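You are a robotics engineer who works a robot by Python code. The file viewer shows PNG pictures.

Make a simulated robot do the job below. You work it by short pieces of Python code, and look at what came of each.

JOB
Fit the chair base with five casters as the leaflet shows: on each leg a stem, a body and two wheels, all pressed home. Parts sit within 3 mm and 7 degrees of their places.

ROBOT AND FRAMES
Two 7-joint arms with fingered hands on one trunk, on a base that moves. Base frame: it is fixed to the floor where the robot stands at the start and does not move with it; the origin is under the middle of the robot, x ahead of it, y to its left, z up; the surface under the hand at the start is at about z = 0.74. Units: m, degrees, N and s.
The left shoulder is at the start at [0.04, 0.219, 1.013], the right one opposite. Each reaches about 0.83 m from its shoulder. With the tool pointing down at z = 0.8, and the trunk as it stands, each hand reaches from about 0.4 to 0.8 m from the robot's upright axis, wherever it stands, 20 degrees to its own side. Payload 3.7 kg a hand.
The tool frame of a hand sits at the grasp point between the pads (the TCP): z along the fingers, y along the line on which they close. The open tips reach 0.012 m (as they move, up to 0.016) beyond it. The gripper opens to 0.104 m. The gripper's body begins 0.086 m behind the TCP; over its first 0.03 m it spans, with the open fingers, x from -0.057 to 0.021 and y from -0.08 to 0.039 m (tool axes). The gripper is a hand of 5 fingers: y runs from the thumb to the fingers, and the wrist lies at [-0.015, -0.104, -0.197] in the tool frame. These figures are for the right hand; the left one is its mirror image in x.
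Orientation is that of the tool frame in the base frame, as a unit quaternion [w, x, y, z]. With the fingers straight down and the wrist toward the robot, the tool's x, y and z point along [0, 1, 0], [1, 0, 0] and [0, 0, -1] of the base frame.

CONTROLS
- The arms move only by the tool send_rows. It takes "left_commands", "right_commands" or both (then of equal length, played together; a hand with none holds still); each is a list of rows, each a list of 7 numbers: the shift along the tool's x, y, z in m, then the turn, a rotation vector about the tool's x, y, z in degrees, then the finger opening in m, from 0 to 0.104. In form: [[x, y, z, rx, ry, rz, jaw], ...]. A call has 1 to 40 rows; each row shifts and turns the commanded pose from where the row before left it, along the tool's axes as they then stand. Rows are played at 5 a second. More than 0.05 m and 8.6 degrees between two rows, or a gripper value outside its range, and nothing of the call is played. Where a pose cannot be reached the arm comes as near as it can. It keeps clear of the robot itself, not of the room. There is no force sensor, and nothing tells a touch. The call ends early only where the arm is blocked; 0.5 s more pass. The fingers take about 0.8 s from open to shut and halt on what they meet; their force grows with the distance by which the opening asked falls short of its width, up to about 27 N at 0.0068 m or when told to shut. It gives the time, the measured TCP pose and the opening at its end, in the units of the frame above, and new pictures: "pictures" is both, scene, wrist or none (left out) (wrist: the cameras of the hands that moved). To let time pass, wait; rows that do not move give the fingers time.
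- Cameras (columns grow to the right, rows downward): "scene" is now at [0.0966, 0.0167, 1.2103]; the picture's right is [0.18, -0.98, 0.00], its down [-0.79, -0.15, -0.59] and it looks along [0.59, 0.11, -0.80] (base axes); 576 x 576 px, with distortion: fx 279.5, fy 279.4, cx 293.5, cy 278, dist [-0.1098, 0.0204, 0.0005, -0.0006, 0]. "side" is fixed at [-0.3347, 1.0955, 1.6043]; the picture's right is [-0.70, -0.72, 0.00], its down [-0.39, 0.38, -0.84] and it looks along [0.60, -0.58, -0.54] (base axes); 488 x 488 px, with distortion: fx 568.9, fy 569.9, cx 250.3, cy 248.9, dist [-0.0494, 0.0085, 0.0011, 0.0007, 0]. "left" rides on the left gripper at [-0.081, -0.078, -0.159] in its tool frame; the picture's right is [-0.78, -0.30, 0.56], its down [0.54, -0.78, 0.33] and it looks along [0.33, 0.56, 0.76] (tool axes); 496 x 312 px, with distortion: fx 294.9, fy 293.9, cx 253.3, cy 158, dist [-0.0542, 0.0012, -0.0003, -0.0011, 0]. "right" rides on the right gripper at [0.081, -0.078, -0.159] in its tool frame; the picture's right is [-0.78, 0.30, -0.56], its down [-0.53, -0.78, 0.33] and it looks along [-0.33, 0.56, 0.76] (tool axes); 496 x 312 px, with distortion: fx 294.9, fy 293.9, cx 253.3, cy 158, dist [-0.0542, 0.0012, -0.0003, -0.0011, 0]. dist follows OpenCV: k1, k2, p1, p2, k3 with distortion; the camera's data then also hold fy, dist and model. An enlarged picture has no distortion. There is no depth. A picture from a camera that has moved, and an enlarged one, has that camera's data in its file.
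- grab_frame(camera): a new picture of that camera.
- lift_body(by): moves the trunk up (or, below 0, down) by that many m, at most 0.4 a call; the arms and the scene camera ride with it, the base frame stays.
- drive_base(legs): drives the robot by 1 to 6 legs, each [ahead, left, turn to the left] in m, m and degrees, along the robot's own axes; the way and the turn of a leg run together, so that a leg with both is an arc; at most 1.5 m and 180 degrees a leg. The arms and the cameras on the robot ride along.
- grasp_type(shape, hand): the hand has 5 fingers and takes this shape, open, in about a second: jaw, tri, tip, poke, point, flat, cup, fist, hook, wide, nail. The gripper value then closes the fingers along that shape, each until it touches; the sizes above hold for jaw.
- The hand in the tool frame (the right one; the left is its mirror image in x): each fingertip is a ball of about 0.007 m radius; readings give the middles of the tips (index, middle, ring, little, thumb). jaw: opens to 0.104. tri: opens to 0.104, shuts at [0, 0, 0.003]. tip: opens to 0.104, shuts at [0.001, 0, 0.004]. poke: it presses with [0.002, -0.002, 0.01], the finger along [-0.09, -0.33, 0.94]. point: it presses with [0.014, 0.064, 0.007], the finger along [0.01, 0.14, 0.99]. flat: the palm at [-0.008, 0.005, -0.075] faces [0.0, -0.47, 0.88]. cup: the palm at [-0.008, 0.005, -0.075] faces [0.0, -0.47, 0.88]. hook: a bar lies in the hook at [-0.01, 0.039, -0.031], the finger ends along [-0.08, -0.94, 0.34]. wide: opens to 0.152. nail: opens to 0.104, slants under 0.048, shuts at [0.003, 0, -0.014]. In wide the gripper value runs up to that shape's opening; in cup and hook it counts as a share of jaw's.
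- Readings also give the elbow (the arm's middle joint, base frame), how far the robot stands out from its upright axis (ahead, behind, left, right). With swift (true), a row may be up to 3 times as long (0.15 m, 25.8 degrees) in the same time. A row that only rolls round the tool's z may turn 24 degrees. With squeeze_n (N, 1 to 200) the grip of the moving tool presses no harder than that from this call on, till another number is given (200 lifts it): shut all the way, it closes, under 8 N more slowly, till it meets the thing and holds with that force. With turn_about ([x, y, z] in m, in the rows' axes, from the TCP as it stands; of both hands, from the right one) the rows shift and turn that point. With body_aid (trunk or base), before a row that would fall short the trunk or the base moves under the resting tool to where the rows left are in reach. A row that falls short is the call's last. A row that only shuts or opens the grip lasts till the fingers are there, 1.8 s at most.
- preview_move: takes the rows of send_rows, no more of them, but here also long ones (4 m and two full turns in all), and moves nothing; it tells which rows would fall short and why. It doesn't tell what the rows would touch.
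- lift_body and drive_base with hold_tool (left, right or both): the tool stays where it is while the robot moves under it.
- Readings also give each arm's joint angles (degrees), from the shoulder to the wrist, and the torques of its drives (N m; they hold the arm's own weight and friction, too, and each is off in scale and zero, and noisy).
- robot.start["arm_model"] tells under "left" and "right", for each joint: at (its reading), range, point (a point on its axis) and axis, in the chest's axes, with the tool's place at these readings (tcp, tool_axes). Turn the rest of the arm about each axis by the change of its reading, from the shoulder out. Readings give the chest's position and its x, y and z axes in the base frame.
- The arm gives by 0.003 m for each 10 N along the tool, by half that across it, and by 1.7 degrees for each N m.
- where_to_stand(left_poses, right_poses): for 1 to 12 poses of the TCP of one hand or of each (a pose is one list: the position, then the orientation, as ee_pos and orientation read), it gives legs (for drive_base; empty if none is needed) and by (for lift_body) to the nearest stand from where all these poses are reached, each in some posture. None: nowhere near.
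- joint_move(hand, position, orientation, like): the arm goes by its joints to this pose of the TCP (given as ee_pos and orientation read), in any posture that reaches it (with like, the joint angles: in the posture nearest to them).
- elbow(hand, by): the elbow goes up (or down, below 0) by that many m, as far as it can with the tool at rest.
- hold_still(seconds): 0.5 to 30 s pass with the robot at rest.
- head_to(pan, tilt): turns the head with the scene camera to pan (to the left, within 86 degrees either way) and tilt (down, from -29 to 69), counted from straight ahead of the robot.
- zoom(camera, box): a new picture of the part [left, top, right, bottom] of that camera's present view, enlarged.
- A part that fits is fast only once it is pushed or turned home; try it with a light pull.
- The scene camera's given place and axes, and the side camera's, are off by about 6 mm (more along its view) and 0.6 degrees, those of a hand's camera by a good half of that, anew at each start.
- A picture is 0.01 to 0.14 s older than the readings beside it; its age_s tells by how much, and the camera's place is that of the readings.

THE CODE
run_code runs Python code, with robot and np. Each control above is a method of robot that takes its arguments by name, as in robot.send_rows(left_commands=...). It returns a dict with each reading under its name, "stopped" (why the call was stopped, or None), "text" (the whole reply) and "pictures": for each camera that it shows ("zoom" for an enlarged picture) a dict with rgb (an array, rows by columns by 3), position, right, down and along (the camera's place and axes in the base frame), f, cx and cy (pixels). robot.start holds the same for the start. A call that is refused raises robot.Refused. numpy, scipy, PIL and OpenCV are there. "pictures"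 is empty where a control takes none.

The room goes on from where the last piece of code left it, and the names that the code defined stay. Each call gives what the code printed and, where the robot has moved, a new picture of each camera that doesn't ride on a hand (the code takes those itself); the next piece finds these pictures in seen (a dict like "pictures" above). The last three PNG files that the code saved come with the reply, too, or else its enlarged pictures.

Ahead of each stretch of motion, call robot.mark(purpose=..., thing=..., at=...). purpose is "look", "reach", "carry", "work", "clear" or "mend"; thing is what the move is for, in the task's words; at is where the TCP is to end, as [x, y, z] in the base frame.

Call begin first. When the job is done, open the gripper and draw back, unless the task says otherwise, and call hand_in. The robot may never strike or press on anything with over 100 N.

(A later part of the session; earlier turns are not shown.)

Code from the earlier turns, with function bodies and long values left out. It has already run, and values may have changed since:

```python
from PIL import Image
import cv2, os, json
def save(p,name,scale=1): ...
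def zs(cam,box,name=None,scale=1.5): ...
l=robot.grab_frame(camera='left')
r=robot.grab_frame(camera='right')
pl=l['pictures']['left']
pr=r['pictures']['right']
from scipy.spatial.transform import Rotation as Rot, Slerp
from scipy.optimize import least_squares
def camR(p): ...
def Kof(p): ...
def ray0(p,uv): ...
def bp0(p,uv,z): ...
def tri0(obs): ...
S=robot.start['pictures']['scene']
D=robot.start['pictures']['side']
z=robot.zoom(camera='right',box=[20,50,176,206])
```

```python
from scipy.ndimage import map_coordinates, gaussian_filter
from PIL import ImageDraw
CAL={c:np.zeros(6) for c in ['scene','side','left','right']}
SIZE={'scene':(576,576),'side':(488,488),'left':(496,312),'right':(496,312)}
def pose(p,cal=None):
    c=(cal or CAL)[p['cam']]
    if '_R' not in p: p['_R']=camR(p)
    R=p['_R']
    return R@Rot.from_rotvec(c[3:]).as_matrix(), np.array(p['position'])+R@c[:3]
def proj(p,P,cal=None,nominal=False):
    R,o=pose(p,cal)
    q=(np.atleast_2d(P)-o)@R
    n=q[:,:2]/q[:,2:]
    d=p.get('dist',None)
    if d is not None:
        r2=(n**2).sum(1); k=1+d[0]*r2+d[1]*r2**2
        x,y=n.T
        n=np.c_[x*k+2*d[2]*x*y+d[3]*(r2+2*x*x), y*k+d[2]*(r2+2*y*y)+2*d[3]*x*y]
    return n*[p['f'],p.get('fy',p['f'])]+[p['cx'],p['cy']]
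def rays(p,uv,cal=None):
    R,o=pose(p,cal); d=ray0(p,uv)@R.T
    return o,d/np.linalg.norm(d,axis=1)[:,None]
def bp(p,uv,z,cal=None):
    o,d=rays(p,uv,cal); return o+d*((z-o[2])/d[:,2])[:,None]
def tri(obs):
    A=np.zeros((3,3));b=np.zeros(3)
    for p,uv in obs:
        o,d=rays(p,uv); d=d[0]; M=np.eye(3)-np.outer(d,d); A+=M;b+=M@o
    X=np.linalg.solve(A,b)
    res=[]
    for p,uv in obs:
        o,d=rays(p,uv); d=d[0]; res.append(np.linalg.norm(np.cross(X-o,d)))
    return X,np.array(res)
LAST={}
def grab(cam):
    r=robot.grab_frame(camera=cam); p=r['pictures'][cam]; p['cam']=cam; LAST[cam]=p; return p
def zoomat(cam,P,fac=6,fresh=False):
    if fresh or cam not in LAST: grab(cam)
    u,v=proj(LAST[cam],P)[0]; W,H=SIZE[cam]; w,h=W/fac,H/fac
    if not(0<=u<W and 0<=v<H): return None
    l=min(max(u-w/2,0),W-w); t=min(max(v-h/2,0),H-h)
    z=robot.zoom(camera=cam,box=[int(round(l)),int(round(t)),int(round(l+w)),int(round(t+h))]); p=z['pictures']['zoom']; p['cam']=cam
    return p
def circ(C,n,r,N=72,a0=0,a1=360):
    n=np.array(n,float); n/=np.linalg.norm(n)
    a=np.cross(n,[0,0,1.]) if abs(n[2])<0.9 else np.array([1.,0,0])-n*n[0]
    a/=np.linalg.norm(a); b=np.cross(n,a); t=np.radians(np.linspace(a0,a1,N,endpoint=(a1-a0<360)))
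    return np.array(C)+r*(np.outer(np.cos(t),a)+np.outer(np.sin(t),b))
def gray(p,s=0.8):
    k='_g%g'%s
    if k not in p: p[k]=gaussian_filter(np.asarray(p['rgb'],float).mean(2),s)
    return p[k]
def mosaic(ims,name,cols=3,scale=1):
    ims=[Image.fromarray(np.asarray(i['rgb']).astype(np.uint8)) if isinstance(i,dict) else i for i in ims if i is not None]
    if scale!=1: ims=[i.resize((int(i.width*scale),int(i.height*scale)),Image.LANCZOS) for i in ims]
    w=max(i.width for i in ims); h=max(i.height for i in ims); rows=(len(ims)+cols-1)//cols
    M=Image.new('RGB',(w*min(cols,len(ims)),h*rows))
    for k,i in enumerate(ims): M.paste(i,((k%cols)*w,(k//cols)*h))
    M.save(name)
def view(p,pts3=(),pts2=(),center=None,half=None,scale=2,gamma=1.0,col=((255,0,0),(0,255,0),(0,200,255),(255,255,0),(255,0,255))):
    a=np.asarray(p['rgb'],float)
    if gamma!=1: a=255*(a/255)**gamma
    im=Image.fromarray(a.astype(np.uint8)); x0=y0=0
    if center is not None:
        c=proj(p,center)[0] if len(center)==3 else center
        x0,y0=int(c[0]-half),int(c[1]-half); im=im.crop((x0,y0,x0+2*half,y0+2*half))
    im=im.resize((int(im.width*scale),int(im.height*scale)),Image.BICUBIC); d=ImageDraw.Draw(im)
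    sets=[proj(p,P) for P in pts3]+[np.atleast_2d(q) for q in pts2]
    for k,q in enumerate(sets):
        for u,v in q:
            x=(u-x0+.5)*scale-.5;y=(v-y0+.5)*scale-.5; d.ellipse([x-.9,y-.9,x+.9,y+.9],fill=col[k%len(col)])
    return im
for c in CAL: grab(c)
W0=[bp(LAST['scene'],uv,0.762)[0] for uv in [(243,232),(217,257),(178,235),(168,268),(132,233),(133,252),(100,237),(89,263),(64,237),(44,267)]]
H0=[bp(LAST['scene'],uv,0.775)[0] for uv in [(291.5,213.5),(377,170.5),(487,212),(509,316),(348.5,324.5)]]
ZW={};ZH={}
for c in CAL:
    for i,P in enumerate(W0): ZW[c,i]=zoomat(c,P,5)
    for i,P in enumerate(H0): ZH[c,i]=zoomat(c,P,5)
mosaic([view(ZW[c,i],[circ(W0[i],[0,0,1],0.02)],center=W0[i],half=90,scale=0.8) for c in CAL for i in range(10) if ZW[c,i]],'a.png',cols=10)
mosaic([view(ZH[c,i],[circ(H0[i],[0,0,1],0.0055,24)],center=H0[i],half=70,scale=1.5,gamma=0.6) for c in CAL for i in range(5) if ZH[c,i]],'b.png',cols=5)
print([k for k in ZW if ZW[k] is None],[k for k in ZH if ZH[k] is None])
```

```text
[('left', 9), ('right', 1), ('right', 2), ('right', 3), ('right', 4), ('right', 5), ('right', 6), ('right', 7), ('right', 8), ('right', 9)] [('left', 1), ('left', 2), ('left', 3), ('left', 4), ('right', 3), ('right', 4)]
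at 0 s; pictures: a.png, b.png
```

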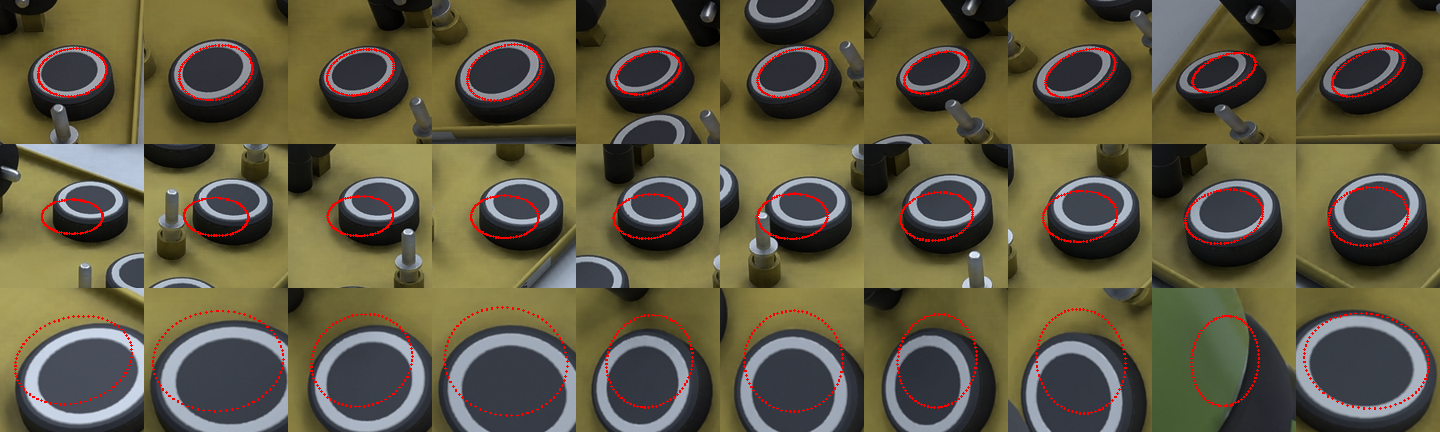

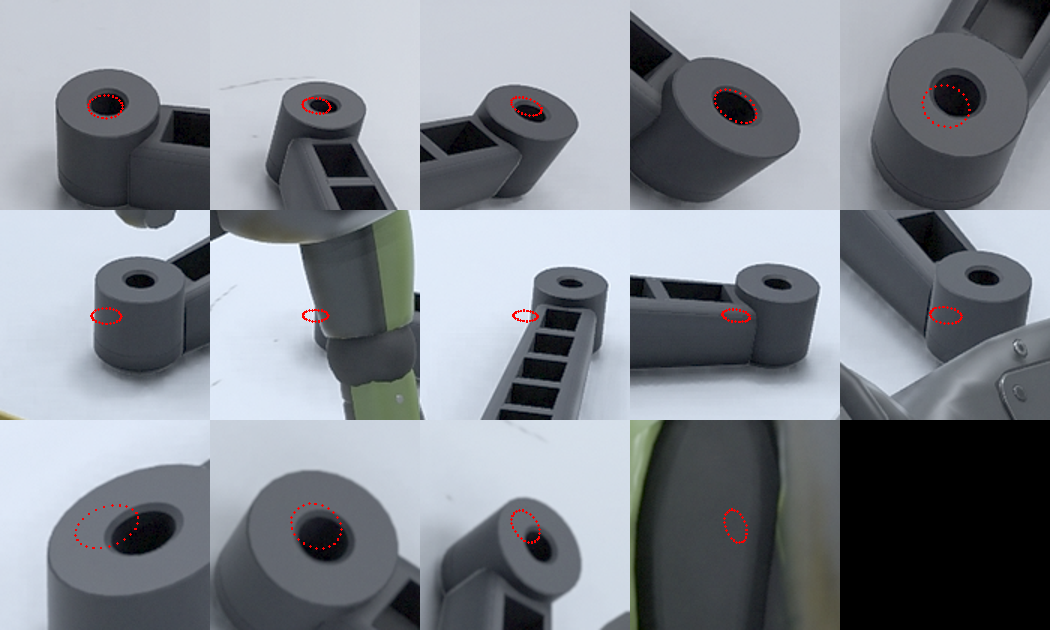

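```python
def basis(n):
    n=np.array(n,float); n/=np.linalg.norm(n)
    a=np.cross(n,[0,0,1.]) if abs(n[2])<0.9 else np.array([1.,0,0])-n*n[0]
    a/=np.linalg.norm(a); return a,np.cross(n,a),n
def onplane(p,uv,C,n):
    o,d=rays(p,uv); n=np.array(n,float); return o+d*(((C-o)@n)/(d@n))[:,None]
def fitcirc2(xy,r=None,sc=0.0002):
    c0=xy.mean(0); r0=np.linalg.norm(xy-c0,axis=1).mean()
    if r is None:
        s=least_squares(lambda q:np.linalg.norm(xy-q[:2],axis=1)-q[2],[*c0,r0],loss='cauchy',f_scale=sc,x_scale=1e-3); return s.x[:2],s.x[2],s.fun
    s=least_squares(lambda q:np.linalg.norm(xy-q[:2],axis=1)-r,c0,loss='cauchy',f_scale=sc,x_scale=1e-3); return s.x,r,s.fun
def edgefit(p,C,n,r,sign,w=0.002,N=72,it=3,a0=0,a1=360,fixr=False,ming=0.5,sm=0.8):
    # sign +1: brighter outside. returns centre on the plane, radius, rms, uv
    a,b,n=basis(n); C=np.array(C,float); g=gray(p,sm); H,W=g.shape
    for k in range(it):
        t=np.radians(np.linspace(a0,a1,N,endpoint=False)); dirs=np.outer(np.cos(t),a)+np.outer(np.sin(t),b)
        s=np.linspace(-w,w,41); uvs=[]
        for dd in dirs:
            q=proj(p,C+np.outer(r+s,dd))
            if q.min()<1 or q[:,0].max()>W-2 or q[:,1].max()>H-2: continue
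            v=map_coordinates(g,[q[:,1],q[:,0]],order=3,prefilter=False,mode='nearest'); gr=np.gradient(v)*sign/np.linalg.norm(q[1]-q[0])
            j=np.argmax(gr)
            if j<1 or j>39 or gr[j]<ming: continue
            den=gr[j-1]-2*gr[j]+gr[j+1]; f=j+(0.5*(gr[j-1]-gr[j+1])/den if den<0 else 0)
            uvs.append([np.interp(f,np.arange(41),q[:,0]),np.interp(f,np.arange(41),q[:,1])])
        if len(uvs)<8: return None
        uvs=np.array(uvs); P=onplane(p,uvs,C,n); xy=np.c_[(P-C)@a,(P-C)@b]
        c,r,res=fitcirc2(xy,r if fixr else None); C=C+c[0]*a+c[1]*b; w=max(w*0.6,0.0007)
    ok=np.abs(res)<0.0004
    return dict(C=C,r=r,rms=np.sqrt((res[ok]**2).mean()) if ok.any() else 1,n=int(ok.sum()),uv=uvs[ok],c=proj(p,C)[0],p=p,nrm=n)
def ringguess(p,P):
    a=np.asarray(p['rgb'],float); g=a.min(2); c=proj(p,P)[0]
    sat=a.max(2)-a.min(2)
    m=((g>95)&(sat<35)).astype(np.uint8)
    cs,h=cv2.findContours(m,cv2.RETR_CCOMP,cv2.CHAIN_APPROX_NONE); best=None
    for k,cn in enumerate(cs):
        if h[0][k][3]>=0 and len(cn)>60:
            Q=bp(p,cn[:,0,:],P[2]); cc,r,res=fitcirc2(Q[:,:2])
            d=np.linalg.norm(cc-P[:2])
            if 0.012<r<0.02 and res.std()<0.001 and d<0.03 and (best is None or d<best[0]): best=(d,np.r_[cc,P[2]],r)
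    return best
FW={}
for (c,i),p in ZW.items():
    if p is None: continue
    b=ringguess(p,W0[i])
    if b is None: print('none',c,i); continue
    f=edgefit(p,b[1],[0,0,1],b[2],+1,w=0.0015); f2=edgefit(p,f['C'],[0,0,1],0.0208,-1,w=0.002)
    FW[c,i]=(f,f2); print(c,i,f['C'],'%.5f %.5f %d'%(f['r'],f['rms'],f['n']),f2['C']-f['C'],'%.5f %.5f %d'%(f2['r'],f2['rms'],f2['n']))
# holes: guesses from the mosaic
off={('scene',0):(107,104),('scene',1):(320-210,104),('scene',2):(531-420,111),('scene',3):(736-630,105),('scene',4):(956-840,95),
('side',0):(139,279-210),('side',2):(571-420,283-210),('side',3):(778-630,283-210),('side',4):(984-840,276-210),('left',0):(143,529-420),('right',0):(324-210,535-420),('right',1):(538-420,542-420)}
FH={};ims=[]
for (c,i),(x,y) in off.items():
    p=ZH[c,i]; cc=proj(p,H0[i])[0]; uv=np.array([int(cc[0]-70)+x/1.5,int(cc[1]-70)+y/1.5])
    C=bp(p,uv,0.775)[0]
    f=edgefit(p,C,[0,0,1],0.0066,+1,w=0.001,ming=0.3)
    FH[c,i]=f; print(c,i,f['C'],'%.5f %.5f %d'%(f['r'],f['rms'],f['n']))
    ims.append(view(p,[],[f['uv']],center=f['C'],half=45,scale=3,gamma=0.6))
mosaic(ims,'a.png',cols=4)
```

```text
scene 0 [0.531  0.2166 0.762 ] 0.01656 0.00009 72 [-0.0001  0.      0.    ] 0.02119 0.00007 72
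scene 1 [0.4496 0.2499 0.762 ] 0.01653 0.00007 72 [-0. -0.  0.] 0.02116 0.00005 72
scene 2 [0.4959 0.3624 0.762 ] 0.01646 0.00008 72 [-0. -0.  0.] 0.02120 0.00005 72
scene 3 [0.4009 0.3434 0.762 ] 0.01649 0.00007 72 [-0.0001 -0.      0.    ] 0.02120 0.00005 72
scene 4 [0.4856 0.4816 0.762 ] 0.01639 0.00011 72 [-0. -0.  0.] 0.02119 0.00007 72
scene 5 [0.4286 0.445  0.762 ] 0.01643 0.00011 72 [-0. -0.  0.] 0.02122 0.00006 72
scene 6 [0.4608 0.5561 0.762 ] 0.01637 0.00011 72 [-0.0001 -0.0001  0.    ] 0.02119 0.00006 72
scene 7 [0.3809 0.5335 0.762 ] 0.01640 0.00010 72 [-0.0001 -0.      0.    ] 0.02120 0.00007 72
scene 8 [0.4413 0.6583 0.762 ] 0.01635 0.00014 72 [-0.0001 -0.0001  0.    ] 0.02119 0.00010 72
scene 9 [0.3517 0.6404 0.762 ] 0.01642 0.00014 71 [-0.0001 -0.0001  0.    ] 0.02121 0.00009 72
side 0 [0.5367 0.1914 0.762 ] 0.01692 0.00011 72 [-0.0001 -0.      0.    ] 0.02168 0.00015 69
side 1 [0.4534 0.2262 0.762 ] 0.01690 0.00013 72 [-0.0001  0.      0.    ] 0.02162 0.00012 72
side 2 [0.5005 0.341  0.762 ] 0.01690 0.00014 72 [-0.0001  0.      0.    ] 0.02157 0.00009 72
side 3 [0.4037 0.3224 0.762 ] 0.01691 0.00013 72 [-0.0001  0.      0.    ] 0.02155 0.00007 72
side 4 [0.4897 0.4629 0.762 ] 0.01689 0.00014 70 [ 0. -0.  0.] 0.02152 0.00008 72
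side 5 [0.4318 0.426  0.762 ] 0.01693 0.00014 72 [-0.0001 -0.      0.    ] 0.02150 0.00008 72
side 6 [0.4643 0.5393 0.762 ] 0.01688 0.00016 70 [-0.  0.  0.] 0.02149 0.00007 72
side 7 [0.383  0.5167 0.762 ] 0.01693 0.00013 72 [-0.0001  0.      0.    ] 0.02149 0.00008 72
side 8 [0.4442 0.6436 0.762 ] 0.01690 0.00016 72 [-0.  0.  0.] 0.02145 0.00008 72
side 9 [0.3531 0.6259 0.762 ] 0.01694 0.00012 72 [-0.0001  0.      0.    ] 0.02142 0.00006 72
left 0 [0.5213 0.2146 0.762 ] 0.01685 0.00007 72 [-0.  0.  0.] 0.02147 0.00006 72
left 1 [0.4387 0.2483 0.762 ] 0.01686 0.00008 72 [-0.0001 -0.      0.    ] 0.02151 0.00005 72
left 2 [0.4857 0.3629 0.762 ] 0.01679 0.00007 72 [-0.  0.  0.] 0.02150 0.00004 72
left 3 [0.3893 0.3435 0.762 ] 0.01684 0.00006 72 [-0.0001  0.      0.    ] 0.02156 0.00004 72
left 4 [0.4751 0.4841 0.762 ] 0.01672 0.00007 72 [0. 0. 0.] 0.02152 0.00005 72
left 5 [0.4175 0.447  0.762 ] 0.01677 0.00007 72 [-0.  0.  0.] 0.02155 0.00004 72
left 6 [0.45  0.56  0.762] 0.01669 0.00007 72 [-0.  0.  0.] 0.02153 0.00006 72
left 7 [0.3689 0.537  0.762 ] 0.01676 0.00006 72 [-0.  0.  0.] 0.02157 0.00003 72
none left 8
right 0 [0.5275 0.2146 0.762 ] 0.01661 0.00004 72 [-0.  0.  0.] 0.02133 0.00007 72
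scene 0 [0.6012 0.1143 0.775 ] 0.00667 0.00009 68
scene 1 [ 0.8303 -0.0901  0.775 ] 0.00666 0.00011 66
scene 2 [ 0.7073 -0.3713  0.775 ] 0.00672 0.00011 63
scene 3 [ 0.4016 -0.3401  0.775 ] 0.00673 0.00010 62
scene 4 [ 0.3367 -0.0399  0.775 ] 0.00663 0.00013 66
side 0 [0.6088 0.0858 0.775 ] 0.00684 0.00010 60
side 2 [ 0.7178 -0.414   0.775 ] 0.00572 0.00017 37
side 3 [ 0.4049 -0.3777  0.775 ] 0.00594 0.00015 35
side 4 [ 0.3385 -0.0693  0.775 ] 0.00682 0.00011 54
left 0 [0.5927 0.1107 0.775 ] 0.00675 0.00011 62
right 0 [0.5975 0.1116 0.775 ] 0.00659 0.00012 68
right 1 [ 0.8259 -0.094   0.775 ] 0.00654 0.00011 61
at 0 s; pictures: a.png
```

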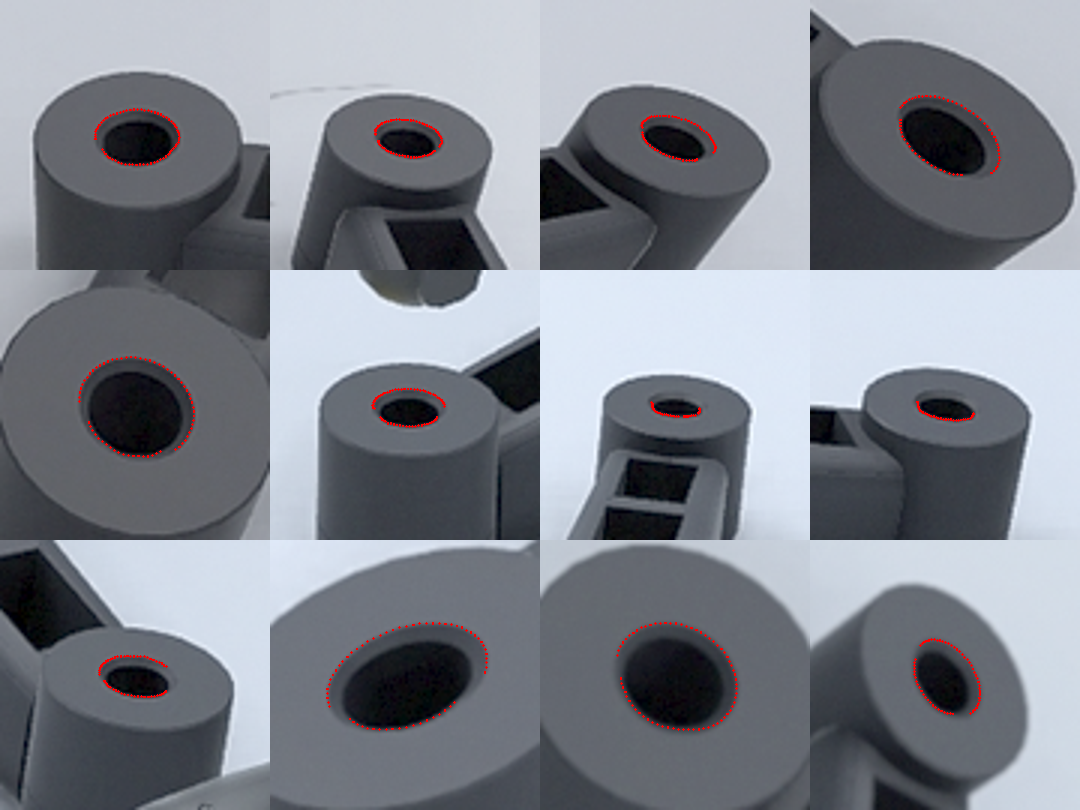

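```python
OBS=[]  # (picture-meta, name, uv, sigma_px)
def meta(p): return {k:v for k,v in p.items() if k!='rgb' and not k.startswith('_g')}
def addobs(p,name,uv,sig_m=0.0002,P=None):
    OBS.append([meta(p),name,np.array(uv,float),sig_m])
for (c,i),(f,f2) in FW.items(): addobs(f['p'],'W%d'%i,(f['c']+f2['c'])/2,0.0001)
for (c,i),f in FH.items():
    addobs(f['p'],'H%d'%i,f['c'],0.0002 if c!='side' else 0.0006)
PT={}
for i in range(10): PT['W%d'%i]=W0[i].copy()
for i in range(5): PT['H%d'%i]=H0[i].copy()
PRI={'scene':np.r_[.004,.004,.007,np.radians([.4,.4,.4])],'side':np.r_[.004,.004,.007,np.radians([.4,.4,.4])],
     'left':np.r_[.0022,.0022,.004,np.radians([.25,.25,.25])],'right':np.r_[.0022,.0022,.004,np.radians([.25,.25,.25])]}
CAMS=['scene','side','left','right']
EXTRA=[]
def BA(verbose=True,apply=True):
    names=[n for n in PT if any(o[1]==n for o in OBS)]; ix={n:k for k,n in enumerate(names)}
    n0=[ray0(o[0],o[2])[0] for o in OBS]
    def unpack(x):
        return {c:x[6*k:6*k+6] for k,c in enumerate(CAMS)}, x[24:].reshape(-1,3)
    def fun(x):
        cal,P=unpack(x); r=[]
        dR={c:Rot.from_rotvec(cal[c][3:]).as_matrix() for c in CAMS}
        for o,nn in zip(OBS,n0):
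            p=o[0]; 
            if '_R' not in p: p['_R']=camR(p)
            R=p['_R']; q=(P[ix[o[1]]]-(p['position']+R@cal[p['cam']][:3]))@(R@dR[p['cam']])
            r+=list((q[:2]-nn[:2]*q[2])*(1/np.linalg.norm(nn))/o[3])
        for c in CAMS: r+=list(cal[c]/PRI[c])
        groups={}
        for n in names: groups.setdefault(n[0],[]).append(P[ix[n],2])
        for g,zs_ in groups.items():
            if g in 'WHS' and len(zs_)>1: r+=list((np.array(zs_)-np.mean(zs_))/0.0001)
        Hs=np.array([P[ix['H%d'%i],:2] for i in range(5)]); c=Hs.mean(0); zc=(Hs-c)@[1,1j]; w=np.exp(-2j*np.pi/5*np.arange(5)); a=(zc/w).mean(); e=zc-a*w
        r+=list(e.real/0.0001)+list(e.imag/0.0001)
        for f in EXTRA: r+=list(f(cal,{n:P[ix[n]] for n in names}))
        return np.array(r)
    x0=np.r_[np.concatenate([CAL[c] for c in CAMS]),np.concatenate([PT[n] for n in names])]
    s=least_squares(fun,x0,x_scale=1e-3,loss='soft_l1',f_scale=2.5)
    cal,P=unpack(s.x); cov=np.linalg.pinv(s.jac.T@s.jac); sd=np.sqrt(np.diag(cov))
    if apply:
        for c in CAMS: CAL[c]=cal[c].copy()
        for n in names: PT[n]=P[ix[n]].copy()
    res=s.fun[:2*len(OBS)].reshape(-1,2)*np.array([o[3] for o in OBS])[:,None]*1000
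    print('rms mm',np.sqrt((res**2).mean()),'cost',s.cost,'n',len(OBS))
    for k,c in enumerate(CAMS): print(c,cal[c][:3]*1000,np.degrees(cal[c][3:]),'+-',np.round(sd[6*k:6*k+3]*1000,2),np.round(np.degrees(sd[6*k+3:6*k+6]),2))
    if verbose:
        for n in names: print(n,P[ix[n]],np.round(sd[24+3*ix[n]:27+3*ix[n]]*1000,2))
    bad=[(o[0]['cam'],o[1],np.round(r,2)) for o,r in zip(OBS,res) if np.linalg.norm(r)>2.5*o[3]*1000]
    print('large',bad)
    return res
res=BA()
Hs=np.array([PT['H%d'%i] for i in range(5)]); c=Hs.mean(0); print(c,np.linalg.norm(Hs-c,axis=1),np.degrees(np.arctan2(*(Hs-c)[:,1::-1].T)))
for (c,i),(f,f2) in FW.items():
    if i in (0,3,7): print(c,i,[fitcirc2(bp(g['p'],g['uv'],PT['W0'][2])[:,:2])[1].round(5) for g in (f,f2)])
```

```text
rms mm 0.06570001710697042 cost 6.344671131881656 n 41
scene [-0.6516  3.3271 -7.9417] [ 0.0122 -0.1235  0.0301] +- [2.12 1.97 2.55] [0.04 0.08 0.11]
side [-2.3666 -1.3611 -0.0345] [-0.4795 -0.2183 -0.0733] +- [2.9  2.53 5.89] [0.06 0.11 0.09]
left [ 0.847  -2.0423  4.1351] [ 0.1574 -0.1925 -0.0081] +- [1.73 1.71 2.48] [0.12 0.13 0.11]
right [-0.9506  0.3865 -4.8964] [ 0.1164 -0.0679 -0.173 ] +- [1.81 1.81 2.58] [0.19 0.14 0.15]
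W0 [0.5228 0.217  0.7673] [2.64 1.83 3.44]
W1 [0.4415 0.2502 0.7673] [2.37 1.74 3.44]
W2 [0.4879 0.3628 0.7673] [2.49 1.85 3.44]
W3 [0.393  0.3437 0.7673] [2.22 1.75 3.44]
W4 [0.4777 0.4821 0.7673] [2.46 2.11 3.44]
W5 [0.4208 0.4455 0.7673] [2.29 1.97 3.44]
W6 [0.4529 0.5568 0.7673] [2.41 2.35 3.44]
W7 [0.3731 0.5341 0.7673] [2.21 2.21 3.44]
W8 [0.4335 0.6592 0.7673] [2.41 2.73 3.44]
W9 [0.3438 0.6412 0.7673] [2.21 2.6  3.44]
H0 [0.593  0.1147 0.7802] [2.93 2.02 3.42]
H1 [ 0.8211 -0.0891  0.7801] [4.02 2.84 3.42]
H2 [ 0.6978 -0.3691  0.7802] [3.76 3.93 3.42]
H3 [ 0.3934 -0.3383  0.7802] [2.77 3.7  3.42]
H4 [ 0.3286 -0.0393  0.7802] [2.31 2.37 3.42]
large []
[ 0.5668 -0.1442  0.7802] [0.2603 0.2603 0.2603 0.2603 0.2602] [  84.2308   12.2337  -59.7707 -131.7695  156.2299]
scene 0 [np.float64(0.01654), np.float64(0.02117)]
scene 3 [np.float64(0.01649), np.float64(0.0212)]
scene 7 [np.float64(0.01642), np.float64(0.02122)]
side 0 [np.float64(0.01652), np.float64(0.02119)]
side 3 [np.float64(0.01656), np.float64(0.0211)]
side 7 [np.float64(0.01662), np.float64(0.02111)]
left 0 [np.float64(0.01659), np.float64(0.02113)]
left 3 [np.float64(0.01656), np.float64(0.02119)]
left 7 [np.float64(0.01649), np.float64(0.02123)]
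right 0 [np.float64(0.01653), np.float64(0.02122)]
at 0 s; pictures: none, as the robot has not moved
```

```python
zW=PT['W0'][2]
S0=[bp(LAST['scene'],uv,0.795)[0] for uv in [(240,241),(193.5,244),(148,245),(106,246),(63,248)]]
B0=[bp(LAST['scene'],uv,0.795)[0] for uv in [(231,211),(189,212),(150,213),(112,214),(74,216)]]
print(S0,B0)
ZS={};ZB={}
for c in CAL:
    for i,P in enumerate(S0): ZS[c,i]=zoomat(c,P-[0,0,0.015],6)
    for i,P in enumerate(B0): ZB[c,i]=zoomat(c,P,6 if c in('scene','side') else 5)
mosaic([view(ZS[c,0],[S0[0]],center=S0[0]-[0,0,0.018],half=110 if c in('scene','side') else 130,scale=2.4 if c in('scene','side') else 2.03) for c in CAL],'a.png',cols=2)
mosaic([view(ZB[c,0],[B0[0]],center=B0[0]-[0,0,0.008],half=130 if c in('scene','side') else 156,scale=2.1 if c in('scene','side') else 1.75,gamma=0.6) for c in CAL],'b.png',cols=2)
```

```text
[array([0.4686, 0.2007, 0.795 ]), array([0.4432, 0.295 , 0.795 ]), array([0.4236, 0.3925, 0.795 ]), array([0.4048, 0.4874, 0.795 ]), array([0.3823, 0.5889, 0.795 ])] [array([0.5572, 0.2504, 0.795 ]), array([0.5378, 0.3474, 0.795 ]), array([0.52  , 0.4409, 0.795 ]), array([0.5026, 0.5367, 0.795 ]), array([0.4817, 0.6361, 0.795 ])]
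at 0 s; pictures: a.png, b.png
```

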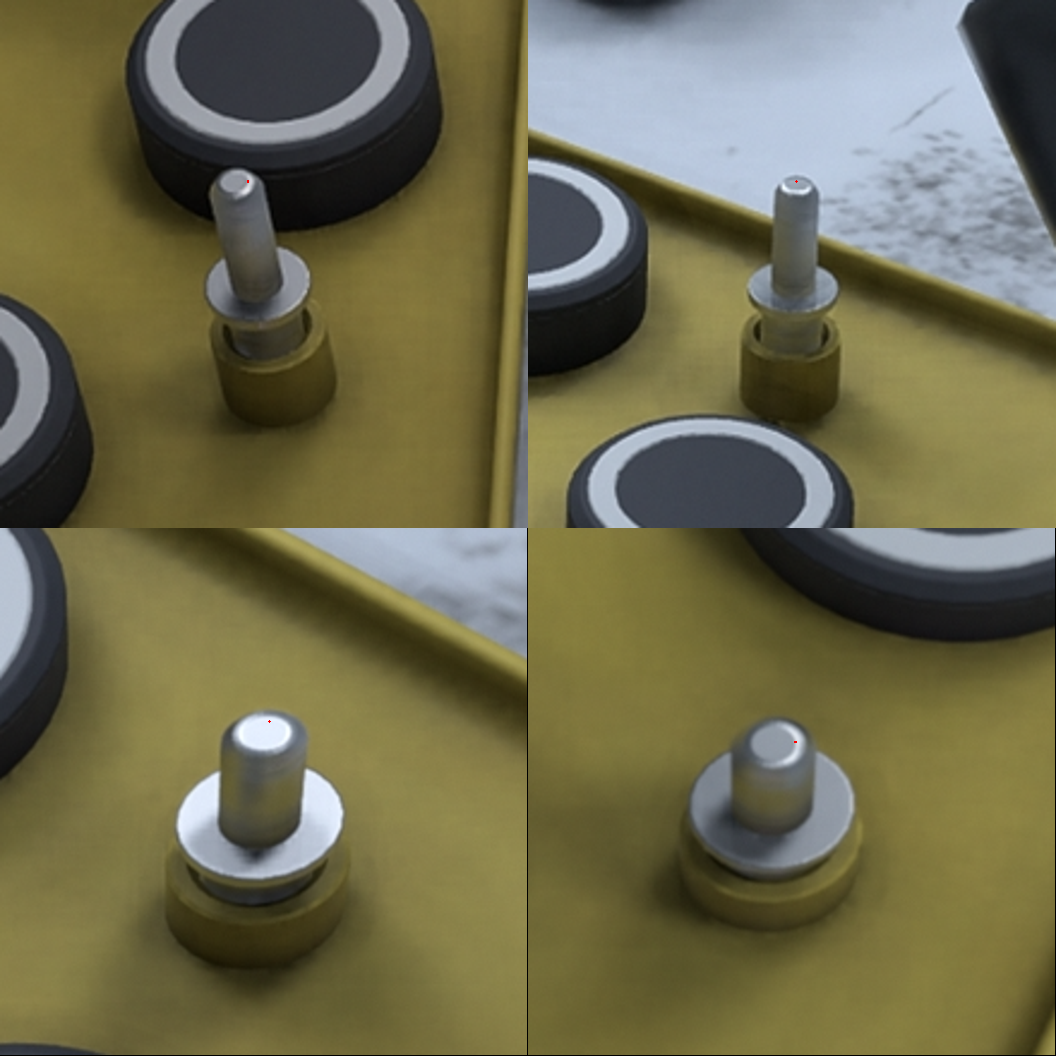

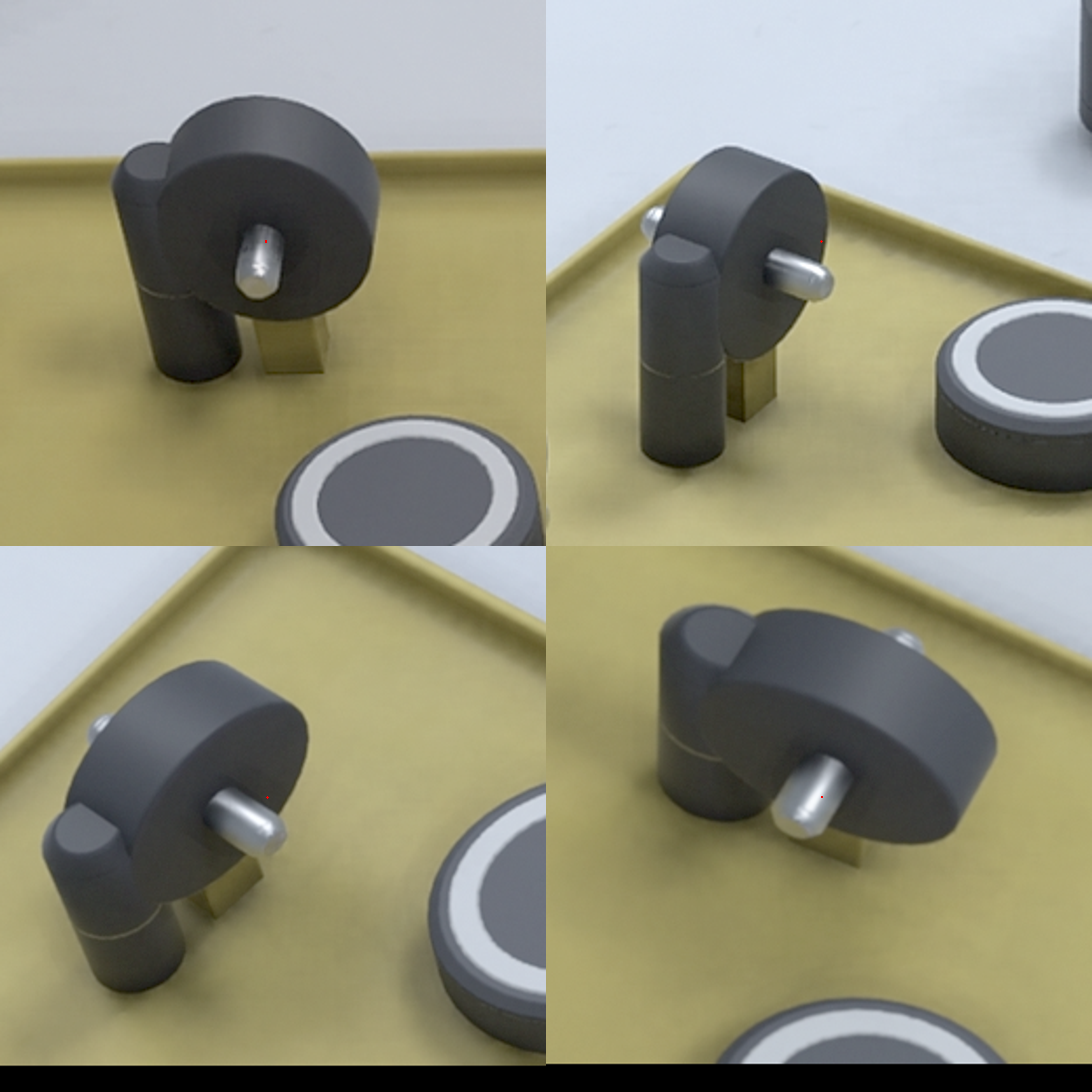

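```python
def unview(p,center,half,scale,xy,cell=(0,0)):
    c=proj(p,center)[0] if len(center)==3 else center
    x0,y0=int(c[0]-half),int(c[1]-half)
    return np.array([(xy[0]-cell[0]+.5)/scale-.5+x0,(xy[1]-cell[1]+.5)/scale-.5+y0])
def us(c,xy):
    k=CAMS.index(c); big=c in('scene','side')
    return (ZS[c,0],unview(ZS[c,0],S0[0]-[0,0,0.018],110 if big else 130,2.4 if big else 2.03,xy,((k%2)*528,(k//2)*528)))
def ub(c,xy):
    k=CAMS.index(c); big=c in('scene','side')
    return (ZB[c,0],unview(ZB[c,0],B0[0]-[0,0,0.008],130 if big else 156,2.1 if big else 1.75,xy,((k%2)*546,(k//2)*546)))
tip=tri([us('scene',(235,182)),us('side',(796,184)),us('left',(264,732)),us('right',(773,744))]); print('tip',tip)
col=tri([us('scene',(258,285)),us('side',(793,288)),us('left',(260,821)),us('right',(772,806))]); print('collar top',col)
cup=tri([us('scene',(279,382)),us('side',(790,395)),us('left',(257,898)),us('right',(770,862))]); print('cup bottom',cup)
print('ax tip',tri([ub('scene',(257,285)),ub('side',(824,290)),ub('left',(274,840)),ub('right',(797,820))]))
print('ax root',tri([ub('scene',(263,240)),ub('side',(776,264)),ub('left',(221,807)),ub('right',(829,773))]))
print('post top',tri([ub('scene',(155,162)),ub('side',(678,248)),ub('left',(84,830)),ub('right',(719,640))]))
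print('blk corner',tri([ub('scene',(262,373)),ub('side',(744,420)),ub('left',(215,917))]))
print('blk corner2',tri([ub('scene',(324,372)),ub('side',(776,394)),ub('left',(262,877)),ub('right',(860,867))]))
```

```text
tip (array([0.4673, 0.2022, 0.7958]), array([0.    , 0.0001, 0.0002, 0.0003]))
collar top (array([0.4671, 0.2022, 0.7737]), array([0.0001, 0.0001, 0.0001, 0.0001]))
cup bottom (array([0.4672, 0.2022, 0.751 ]), array([0.0003, 0.0007, 0.0006, 0.0002]))
ax tip (array([0.5545, 0.2528, 0.7861]), array([0.0002, 0.0007, 0.0004, 0.0008]))
ax root (array([0.5658, 0.2552, 0.7874]), array([0.0002, 0.0001, 0.0004, 0.0005]))
post top (array([0.5711, 0.277 , 0.7985]), array([0.0005, 0.0004, 0.0003, 0.0006]))
blk corner (array([0.5677, 0.2628, 0.7513]), array([0.0003, 0.    , 0.0003]))
blk corner2 (array([0.5706, 0.2512, 0.7506]), array([0.0001, 0.0002, 0.0004, 0.0004]))
at 0 s; pictures: none, as the robot has not moved
```

```python
# a part = list of (origin, axis, profile[(r,h)...]) solids of revolution, in the part frame
def inside(sol,Q,eps=0.00015):
    o,ax,pr=sol; d=Q-o; h=d@ax; rr=np.linalg.norm(d-h[...,None]*ax,axis=-1)
    hs=np.array([q[1] for q in pr]); rs=np.array([q[0] for q in pr])
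    return (h>hs[0]+eps)&(h<hs[-1]-eps)&(rr<np.interp(h,hs+np.arange(len(hs))*1e-9,rs)-eps)
def samples(part,cam,step=0.0012):
    # returns points and tangents (part frame) for camera at cam (part frame), with ids
    P=[];T=[];I=[]
    for si,(o,ax,pr) in enumerate(part):
        a,b,n=basis(ax)
        for k,(r,h) in enumerate(pr):
            if r<1e-4: continue
            N=max(int(2*np.pi*round(r,3)/step),10); t=np.linspace(0,2*np.pi,N,endpoint=False)
            for tt in t: I.append((si,0,k,tt))
        for k in range(len(pr)-1):
            L=pr[k+1][1]-pr[k][1]
            if L<0.003: continue
            N=int(L/step)
            for s in(-1,1):
                for f in (np.arange(N)+.5)/N: I.append((si,s,k,f))
    return np.array(I)
def evalS(part,cam,I):
    P=np.zeros((len(I),3));T=np.zeros((len(I),3))
    for si,(o,ax,pr) in enumerate(part):
        a,b,n=basis(ax); pr=np.array(pr)
        m=(I[:,0]==si)&(I[:,1]==0); k=I[m,2].astype(int); t=I[m,3]
        P[m]=o+np.outer(pr[k,1],n)+pr[k,0][:,None]*(np.outer(np.cos(t),a)+np.outer(np.sin(t),b)); T[m]=-np.outer(np.sin(t),a)+np.outer(np.cos(t),b)
        m=(I[:,0]==si)&(I[:,1]!=0)
        if m.any():
            k=I[m,2].astype(int); f=I[m,3]; s=I[m,1]
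            r=pr[k,0]*(1-f)+pr[k+1,0]*f; h=pr[k,1]*(1-f)+pr[k+1,1]*f
            v=cam-o; v=v-n*(v@n); L=np.linalg.norm(v); v/=L; w=np.cross(n,v); c=np.clip(r/L,0,1)
            P[m]=o+np.outer(h,n)+r[:,None]*(np.outer(c,v)+np.outer(s*np.sqrt(1-c*c),w)); T[m]=n
    return P,T
def visible(part,cam,P,occ=None):
    d=cam-P; d/=np.linalg.norm(d,axis=1)[:,None]
    s=np.r_[0,np.arange(0.0005,0.01,0.0005),np.arange(0.01,0.07,0.0015)]
    Q=P[:,None,:]+s[None,:,None]*d[:,None,:]; hid=np.zeros(len(P),bool)
    for sol in list(part)+list(occ or []): hid|=inside(sol,Q).any(1)
    return ~hid
def colimg(p,s=0.8):
    k='_gc%g'%s
    if k not in p:
        a=255*(np.asarray(p['rgb'],float)/255)**0.7; p[k]=[gaussian_filter(a[...,c],s) for c in range(3)]
    return p[k]
def model_pts(p,part,R,t,occ=None):
    cam=(pose(p)[1]-t)@R; I=samples(part,cam); P,T=evalS(part,cam,I); v=visible(part,cam,P,occ)
    return I[v],P[v]@R.T+t,T[v]@R.T
def modelfit(pics,fn,x0,sig,ws=(0.002,0.0012,0.0007,0.0005),mask=None,ming=1.0,occ=None,verbose=False,sc=0.00015):
    # fn(x)->(part,R,t)
    x=np.array(x0,float); x0=x.copy(); sig=np.array(sig,float)
    for w in ws:
        data=[]
        part,R,t=fn(x)
        for p in pics:
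            I,P,T=model_pts(p,part,R,t,occ)
            if mask is not None:
                m=mask(p,P,I); I,P,T=I[m],P[m],T[m]
            if len(P)==0: continue
            o=pose(p)[1]; d=P-o; d/=np.linalg.norm(d,axis=1)[:,None]; Nn=np.cross(d,T); ln=np.linalg.norm(Nn,axis=1); Nn/=np.maximum(ln,1e-6)[:,None]
            s=np.linspace(-w,w,31); Q=P[:,None,:]+s[None,:,None]*Nn[:,None,:]; q=proj(p,Q.reshape(-1,3)).reshape(len(P),31,2)
            H,W=p['rgb'].shape[:2]; ok=(q.min((1,2))>1)&(q[...,0].max(1)<W-2)&(q[...,1].max(1)<H-2)&(ln>0.2)
            v=np.stack([map_coordinates(g,[q[...,1],q[...,0]],order=3,prefilter=False,mode='nearest') for g in colimg(p)],-1)
            gr=np.linalg.norm(np.gradient(v,axis=1),axis=2)/np.linalg.norm(q[:,1]-q[:,0],axis=1)[:,None]/1.732
            loc=np.zeros_like(gr,bool); loc[:,1:-1]=(gr[:,1:-1]>=gr[:,:-2])&(gr[:,1:-1]>gr[:,2:])
            sc_=np.where(loc,gr*np.exp(-0.5*(s/(w*0.8))**2),0); j=sc_.argmax(1); ar=np.arange(len(P)); ok&=(sc_[ar,j]>0)&(gr[ar,j]>ming); j=np.clip(j,1,29)
            den=gr[ar,j-1]-2*gr[ar,j]+gr[ar,j+1]; f=j+np.where(den<0,0.5*(gr[ar,j-1]-gr[ar,j+1])/np.minimum(den,-1e-9),0)
            E=P+(-w+f*w/15)[:,None]*Nn; wt=np.minimum(1,np.sqrt(gr[ar,j]/6))
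            if ok.any(): data.append((p,o,I[ok],E[ok],Nn[ok],wt[ok]))
        def fun(x,raw=False):
            part,R,t=fn(x); r=[]
            for p,o,I,E,Nn,wt in data:
                P,T=evalS(part,(o-t)@R,I); e=((P@R.T+t-E)*Nn).sum(1)
                if raw: r.append(e); continue
                c=max(sc,w/4); r.append(wt*np.sign(e)*np.sqrt(np.log1p((e/c)**2))*c/0.0003)
            return r if raw else np.r_[np.concatenate(r),(x-x0)/sig]
        s=least_squares(fun,x,x_scale=sig,diff_step=None,max_nfev=15); x=s.x
    e=fun(x,True); sd=np.sqrt(np.diag(np.linalg.pinv(s.jac.T@s.jac)))
    if verbose: print('inl',[(d[0]['cam'],int((np.abs(k)<0.0003).sum()),len(k)) for d,k in zip(data,e)])
    return x,sd,data
def showfit(pics,part,R,t,name,half_m=0.035,cols=4,size=400,gamma=0.6,center=None,occ=None,extra=None):
    ims=[]
    for p in pics:
        I,P,T=model_pts(p,part,R,t,occ); c=P.mean(0) if center is None else center; Rc,o=pose(p); half=int(half_m*p['f']/((c-o)@Rc[:,2]))
        ims.append(view(p,[P]+(extra or []),center=c,half=half,scale=size/(2*half),gamma=gamma))
    if name: mosaic(ims,name,cols=cols)
    return ims
EZ=np.array([0,0,1.]);EX=np.array([1.,0,0]);EY=np.array([0,1.,0]);O3=np.zeros(3)
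def Rz(d): return Rot.from_euler('z',d,degrees=True).as_matrix()
# body frame: origin at bottom of post, x toward the disc, y axle
def bodypart(rp=0.009,hp=0.048,off=0.02,hc=0.038,rd=0.022,td=0.009,ra=0.004,la=0.023):
    return [(O3,EZ,[(rp,0),(rp,hp-0.004),(rp-0.003,hp)]),(np.array([off,0,hc]),EY,[(rd,-td),(rd,td)]),(np.array([off,0,hc]),EY,[(ra-0.0015,-la),(ra,-la+0.002),(ra,la-0.002),(ra-0.0015,la)])]
fn=lambda x:(bodypart(*x[4:]),Rz(x[3]),x[:3])
pics=[ZB[c,0] for c in CAMS]
x,sd,dat=modelfit(pics,fn,[0.5708,0.2768,0.7497,-77,0.009,0.048,0.021,0.038,0.022,0.009,0.004,0.022],[.003]*3+[5]+[.002]*8,verbose=True)
print(x,sd)
showfit(pics,*fn(x),'a.png',cols=2,size=520)
xb=x
```

```text
inl [('scene', 282, 306), ('side', 279, 308), ('left', 255, 292), ('right', 245, 291)]
[  0.5708   0.2774   0.7506 -77.8075   0.0086   0.0486   0.0204   0.0363   0.0206   0.0085   0.004    0.0224] [0.     0.     0.0001 0.0918 0.     0.0001 0.     0.0001 0.     0.     0.     0.0001]
at 0 s; pictures: a.png
```

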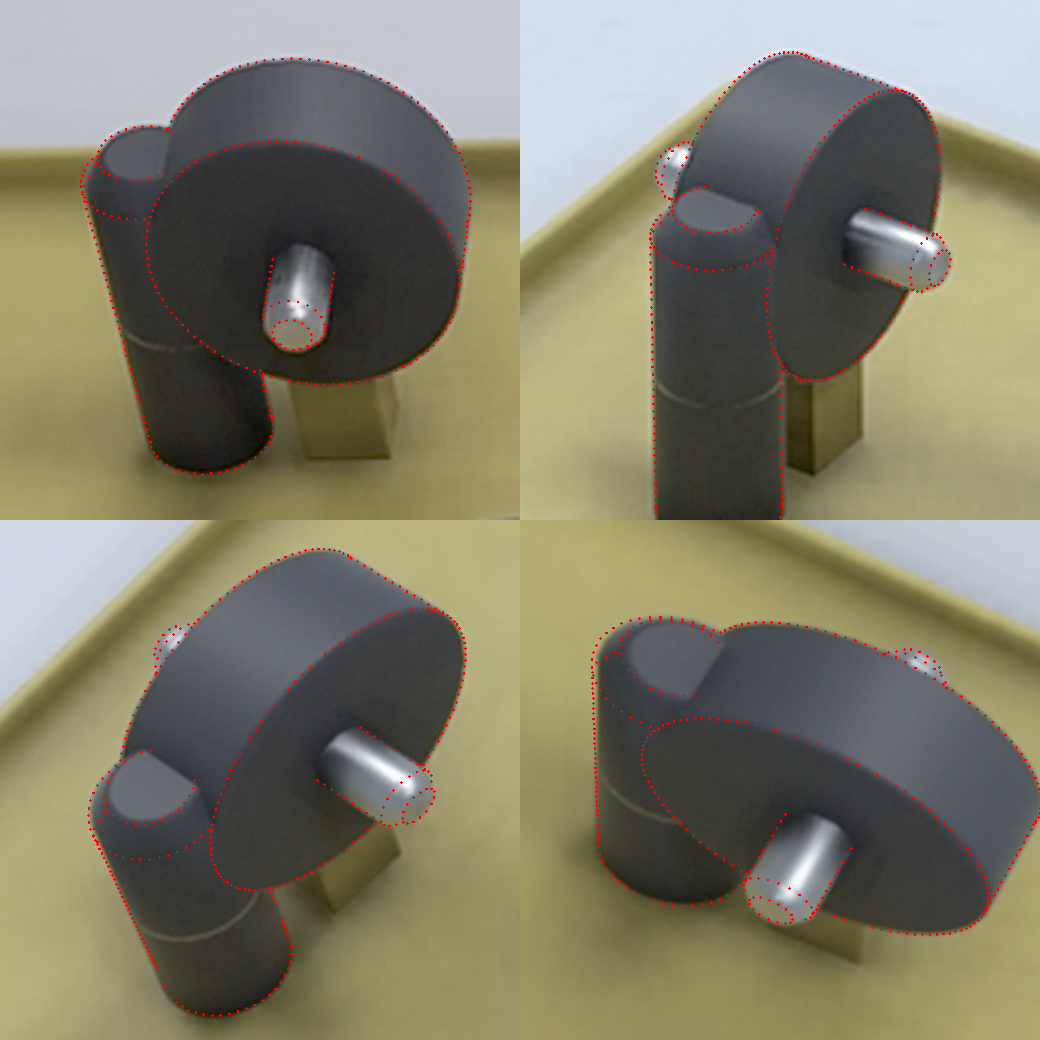

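```python
BODY=bodypart(0.0086,0.0486,0.0204,0.0363,0.0206,0.0085,0.004,0.0222)
BP={};ims=[]
for i in range(5):
    pics=[ZB[c,i] for c in CAMS if ZB[c,i] is not None and not(c=='right' and i>0) and not (c=='left' and i==4)]
    g=xb[:3]+i*0.1*np.array([np.cos(np.radians(102.2)),np.sin(np.radians(102.2)),0])
    g=B0[i]+(xb[:3]-B0[0]) if i else xb[:3]
    fn=lambda x:(BODY,Rz(x[3]),x[:3])
    x,sd,dat=modelfit(pics,fn,[*g,-77.8],[.003]*3+[5],ws=(0.005,0.003,0.002,0.001,0.0005),verbose=True); BP[i]=x; print(x)
    ims+=showfit(pics[:2],*fn(x),None,size=260)
mosaic(ims,'a.png',cols=5)
def stempart(rp=0.004,lp=0.022,rc=0.008,tc=0.002,rs=0.0055,ls=0.022):
    # origin: top of collar
    return [(O3,EZ,[(rp,0),(rp,lp-0.002),(rp-0.0016,lp)]),(O3,EZ,[(rc,-tc),(rc,0)]),(O3,EZ,[(rs-0.0015,-tc-ls),(rs,-tc-ls+0.002),(rs,-tc)])]
def cuppart(r=0.009,h=0.014,z=-0.024): return [(O3,EZ,[(r,z),(r,z+h)])]
pics=[ZS[c,0] for c in CAMS]
fn=lambda x:(stempart(*x[3:8],0.02)+cuppart(*x[8:]),np.eye(3),x[:3])
x,sd,dat=modelfit(pics,fn,[0.4672,0.2022,0.7737,0.004,0.022,0.008,0.002,0.0055,0.009,0.014,-0.0235],[.002]*11,ws=(0.001,0.0007,0.0005),verbose=True); print(x); xs=x
showfit(pics,*fn(x),'b.png',cols=2,size=450,half_m=0.028,gamma=1)
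def wheelpart(r=0.025,t=0.018,c=0.002,rf=0.0232):
    # origin: centre of the outer (ring) face, z out of that face
    return [(O3,EZ,[(r-0.001,-t),(r,-t+0.001),(r,-c),(rf,0)])]
pics=[ZW[c,0] for c in CAMS]
fn=lambda x:(wheelpart(*x),np.eye(3),PT['W0'])
x,sd,dat=modelfit(pics,fn,[0.025,0.017,0.002,0.0232],[.002]*4,ws=(0.0015,0.001,0.0005),verbose=True); print(x); xw=x
ims=showfit(pics,*fn(x),None,size=330)
pics=[ZH[c,0] for c in CAMS]
fn=lambda x:([(O3,EZ,[(x[0],-x[1]),(x[0],0)])],np.eye(3),PT['H0'])
x,sd,dat=modelfit(pics,fn,[0.016,0.032],[.002]*2,ws=(0.003,0.0015,0.001,0.0005),verbose=True); print(x)
ims+=showfit(pics,*fn(x),None,size=330)
mosaic(ims,'c.png',cols=4)
```

```text
inl [('scene', 272, 306), ('side', 270, 310), ('left', 261, 294), ('right', 235, 286)]
[  0.5707   0.2774   0.7506 -77.8147]
inl [('scene', 289, 312), ('side', 256, 299), ('left', 247, 289)]
[  0.5499   0.3745   0.7505 -77.8502]
inl [('scene', 275, 314), ('side', 257, 297), ('left', 247, 290)]
[  0.5288   0.4716   0.7506 -77.9189]
inl [('scene', 56, 82), ('side', 72, 96), ('left', 30, 44)]
[  0.5147   0.5643   0.7538 -76.048 ]
inl [('scene', 62, 82), ('side', 81, 109)]
[  0.4926   0.6627   0.7541 -75.9742]
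inl [('scene', 193, 200), ('side', 179, 195), ('left', 180, 191), ('right', 167, 189)]
[ 0.4672  0.2022  0.7741  0.0039  0.0222  0.0078  0.0021  0.0055  0.0089  0.013  -0.0234]
inl [('scene', 265, 280), ('side', 241, 248), ('left', 299, 332), ('right', 314, 326)]
[0.0247 0.0176 0.0021 0.0229]
inl [('scene', 111, 153), ('side', 144, 171), ('left', 127, 180), ('right', 127, 159)]
[0.0166 0.0301]
at 0 s; pictures: a.png, b.png, c.png
```

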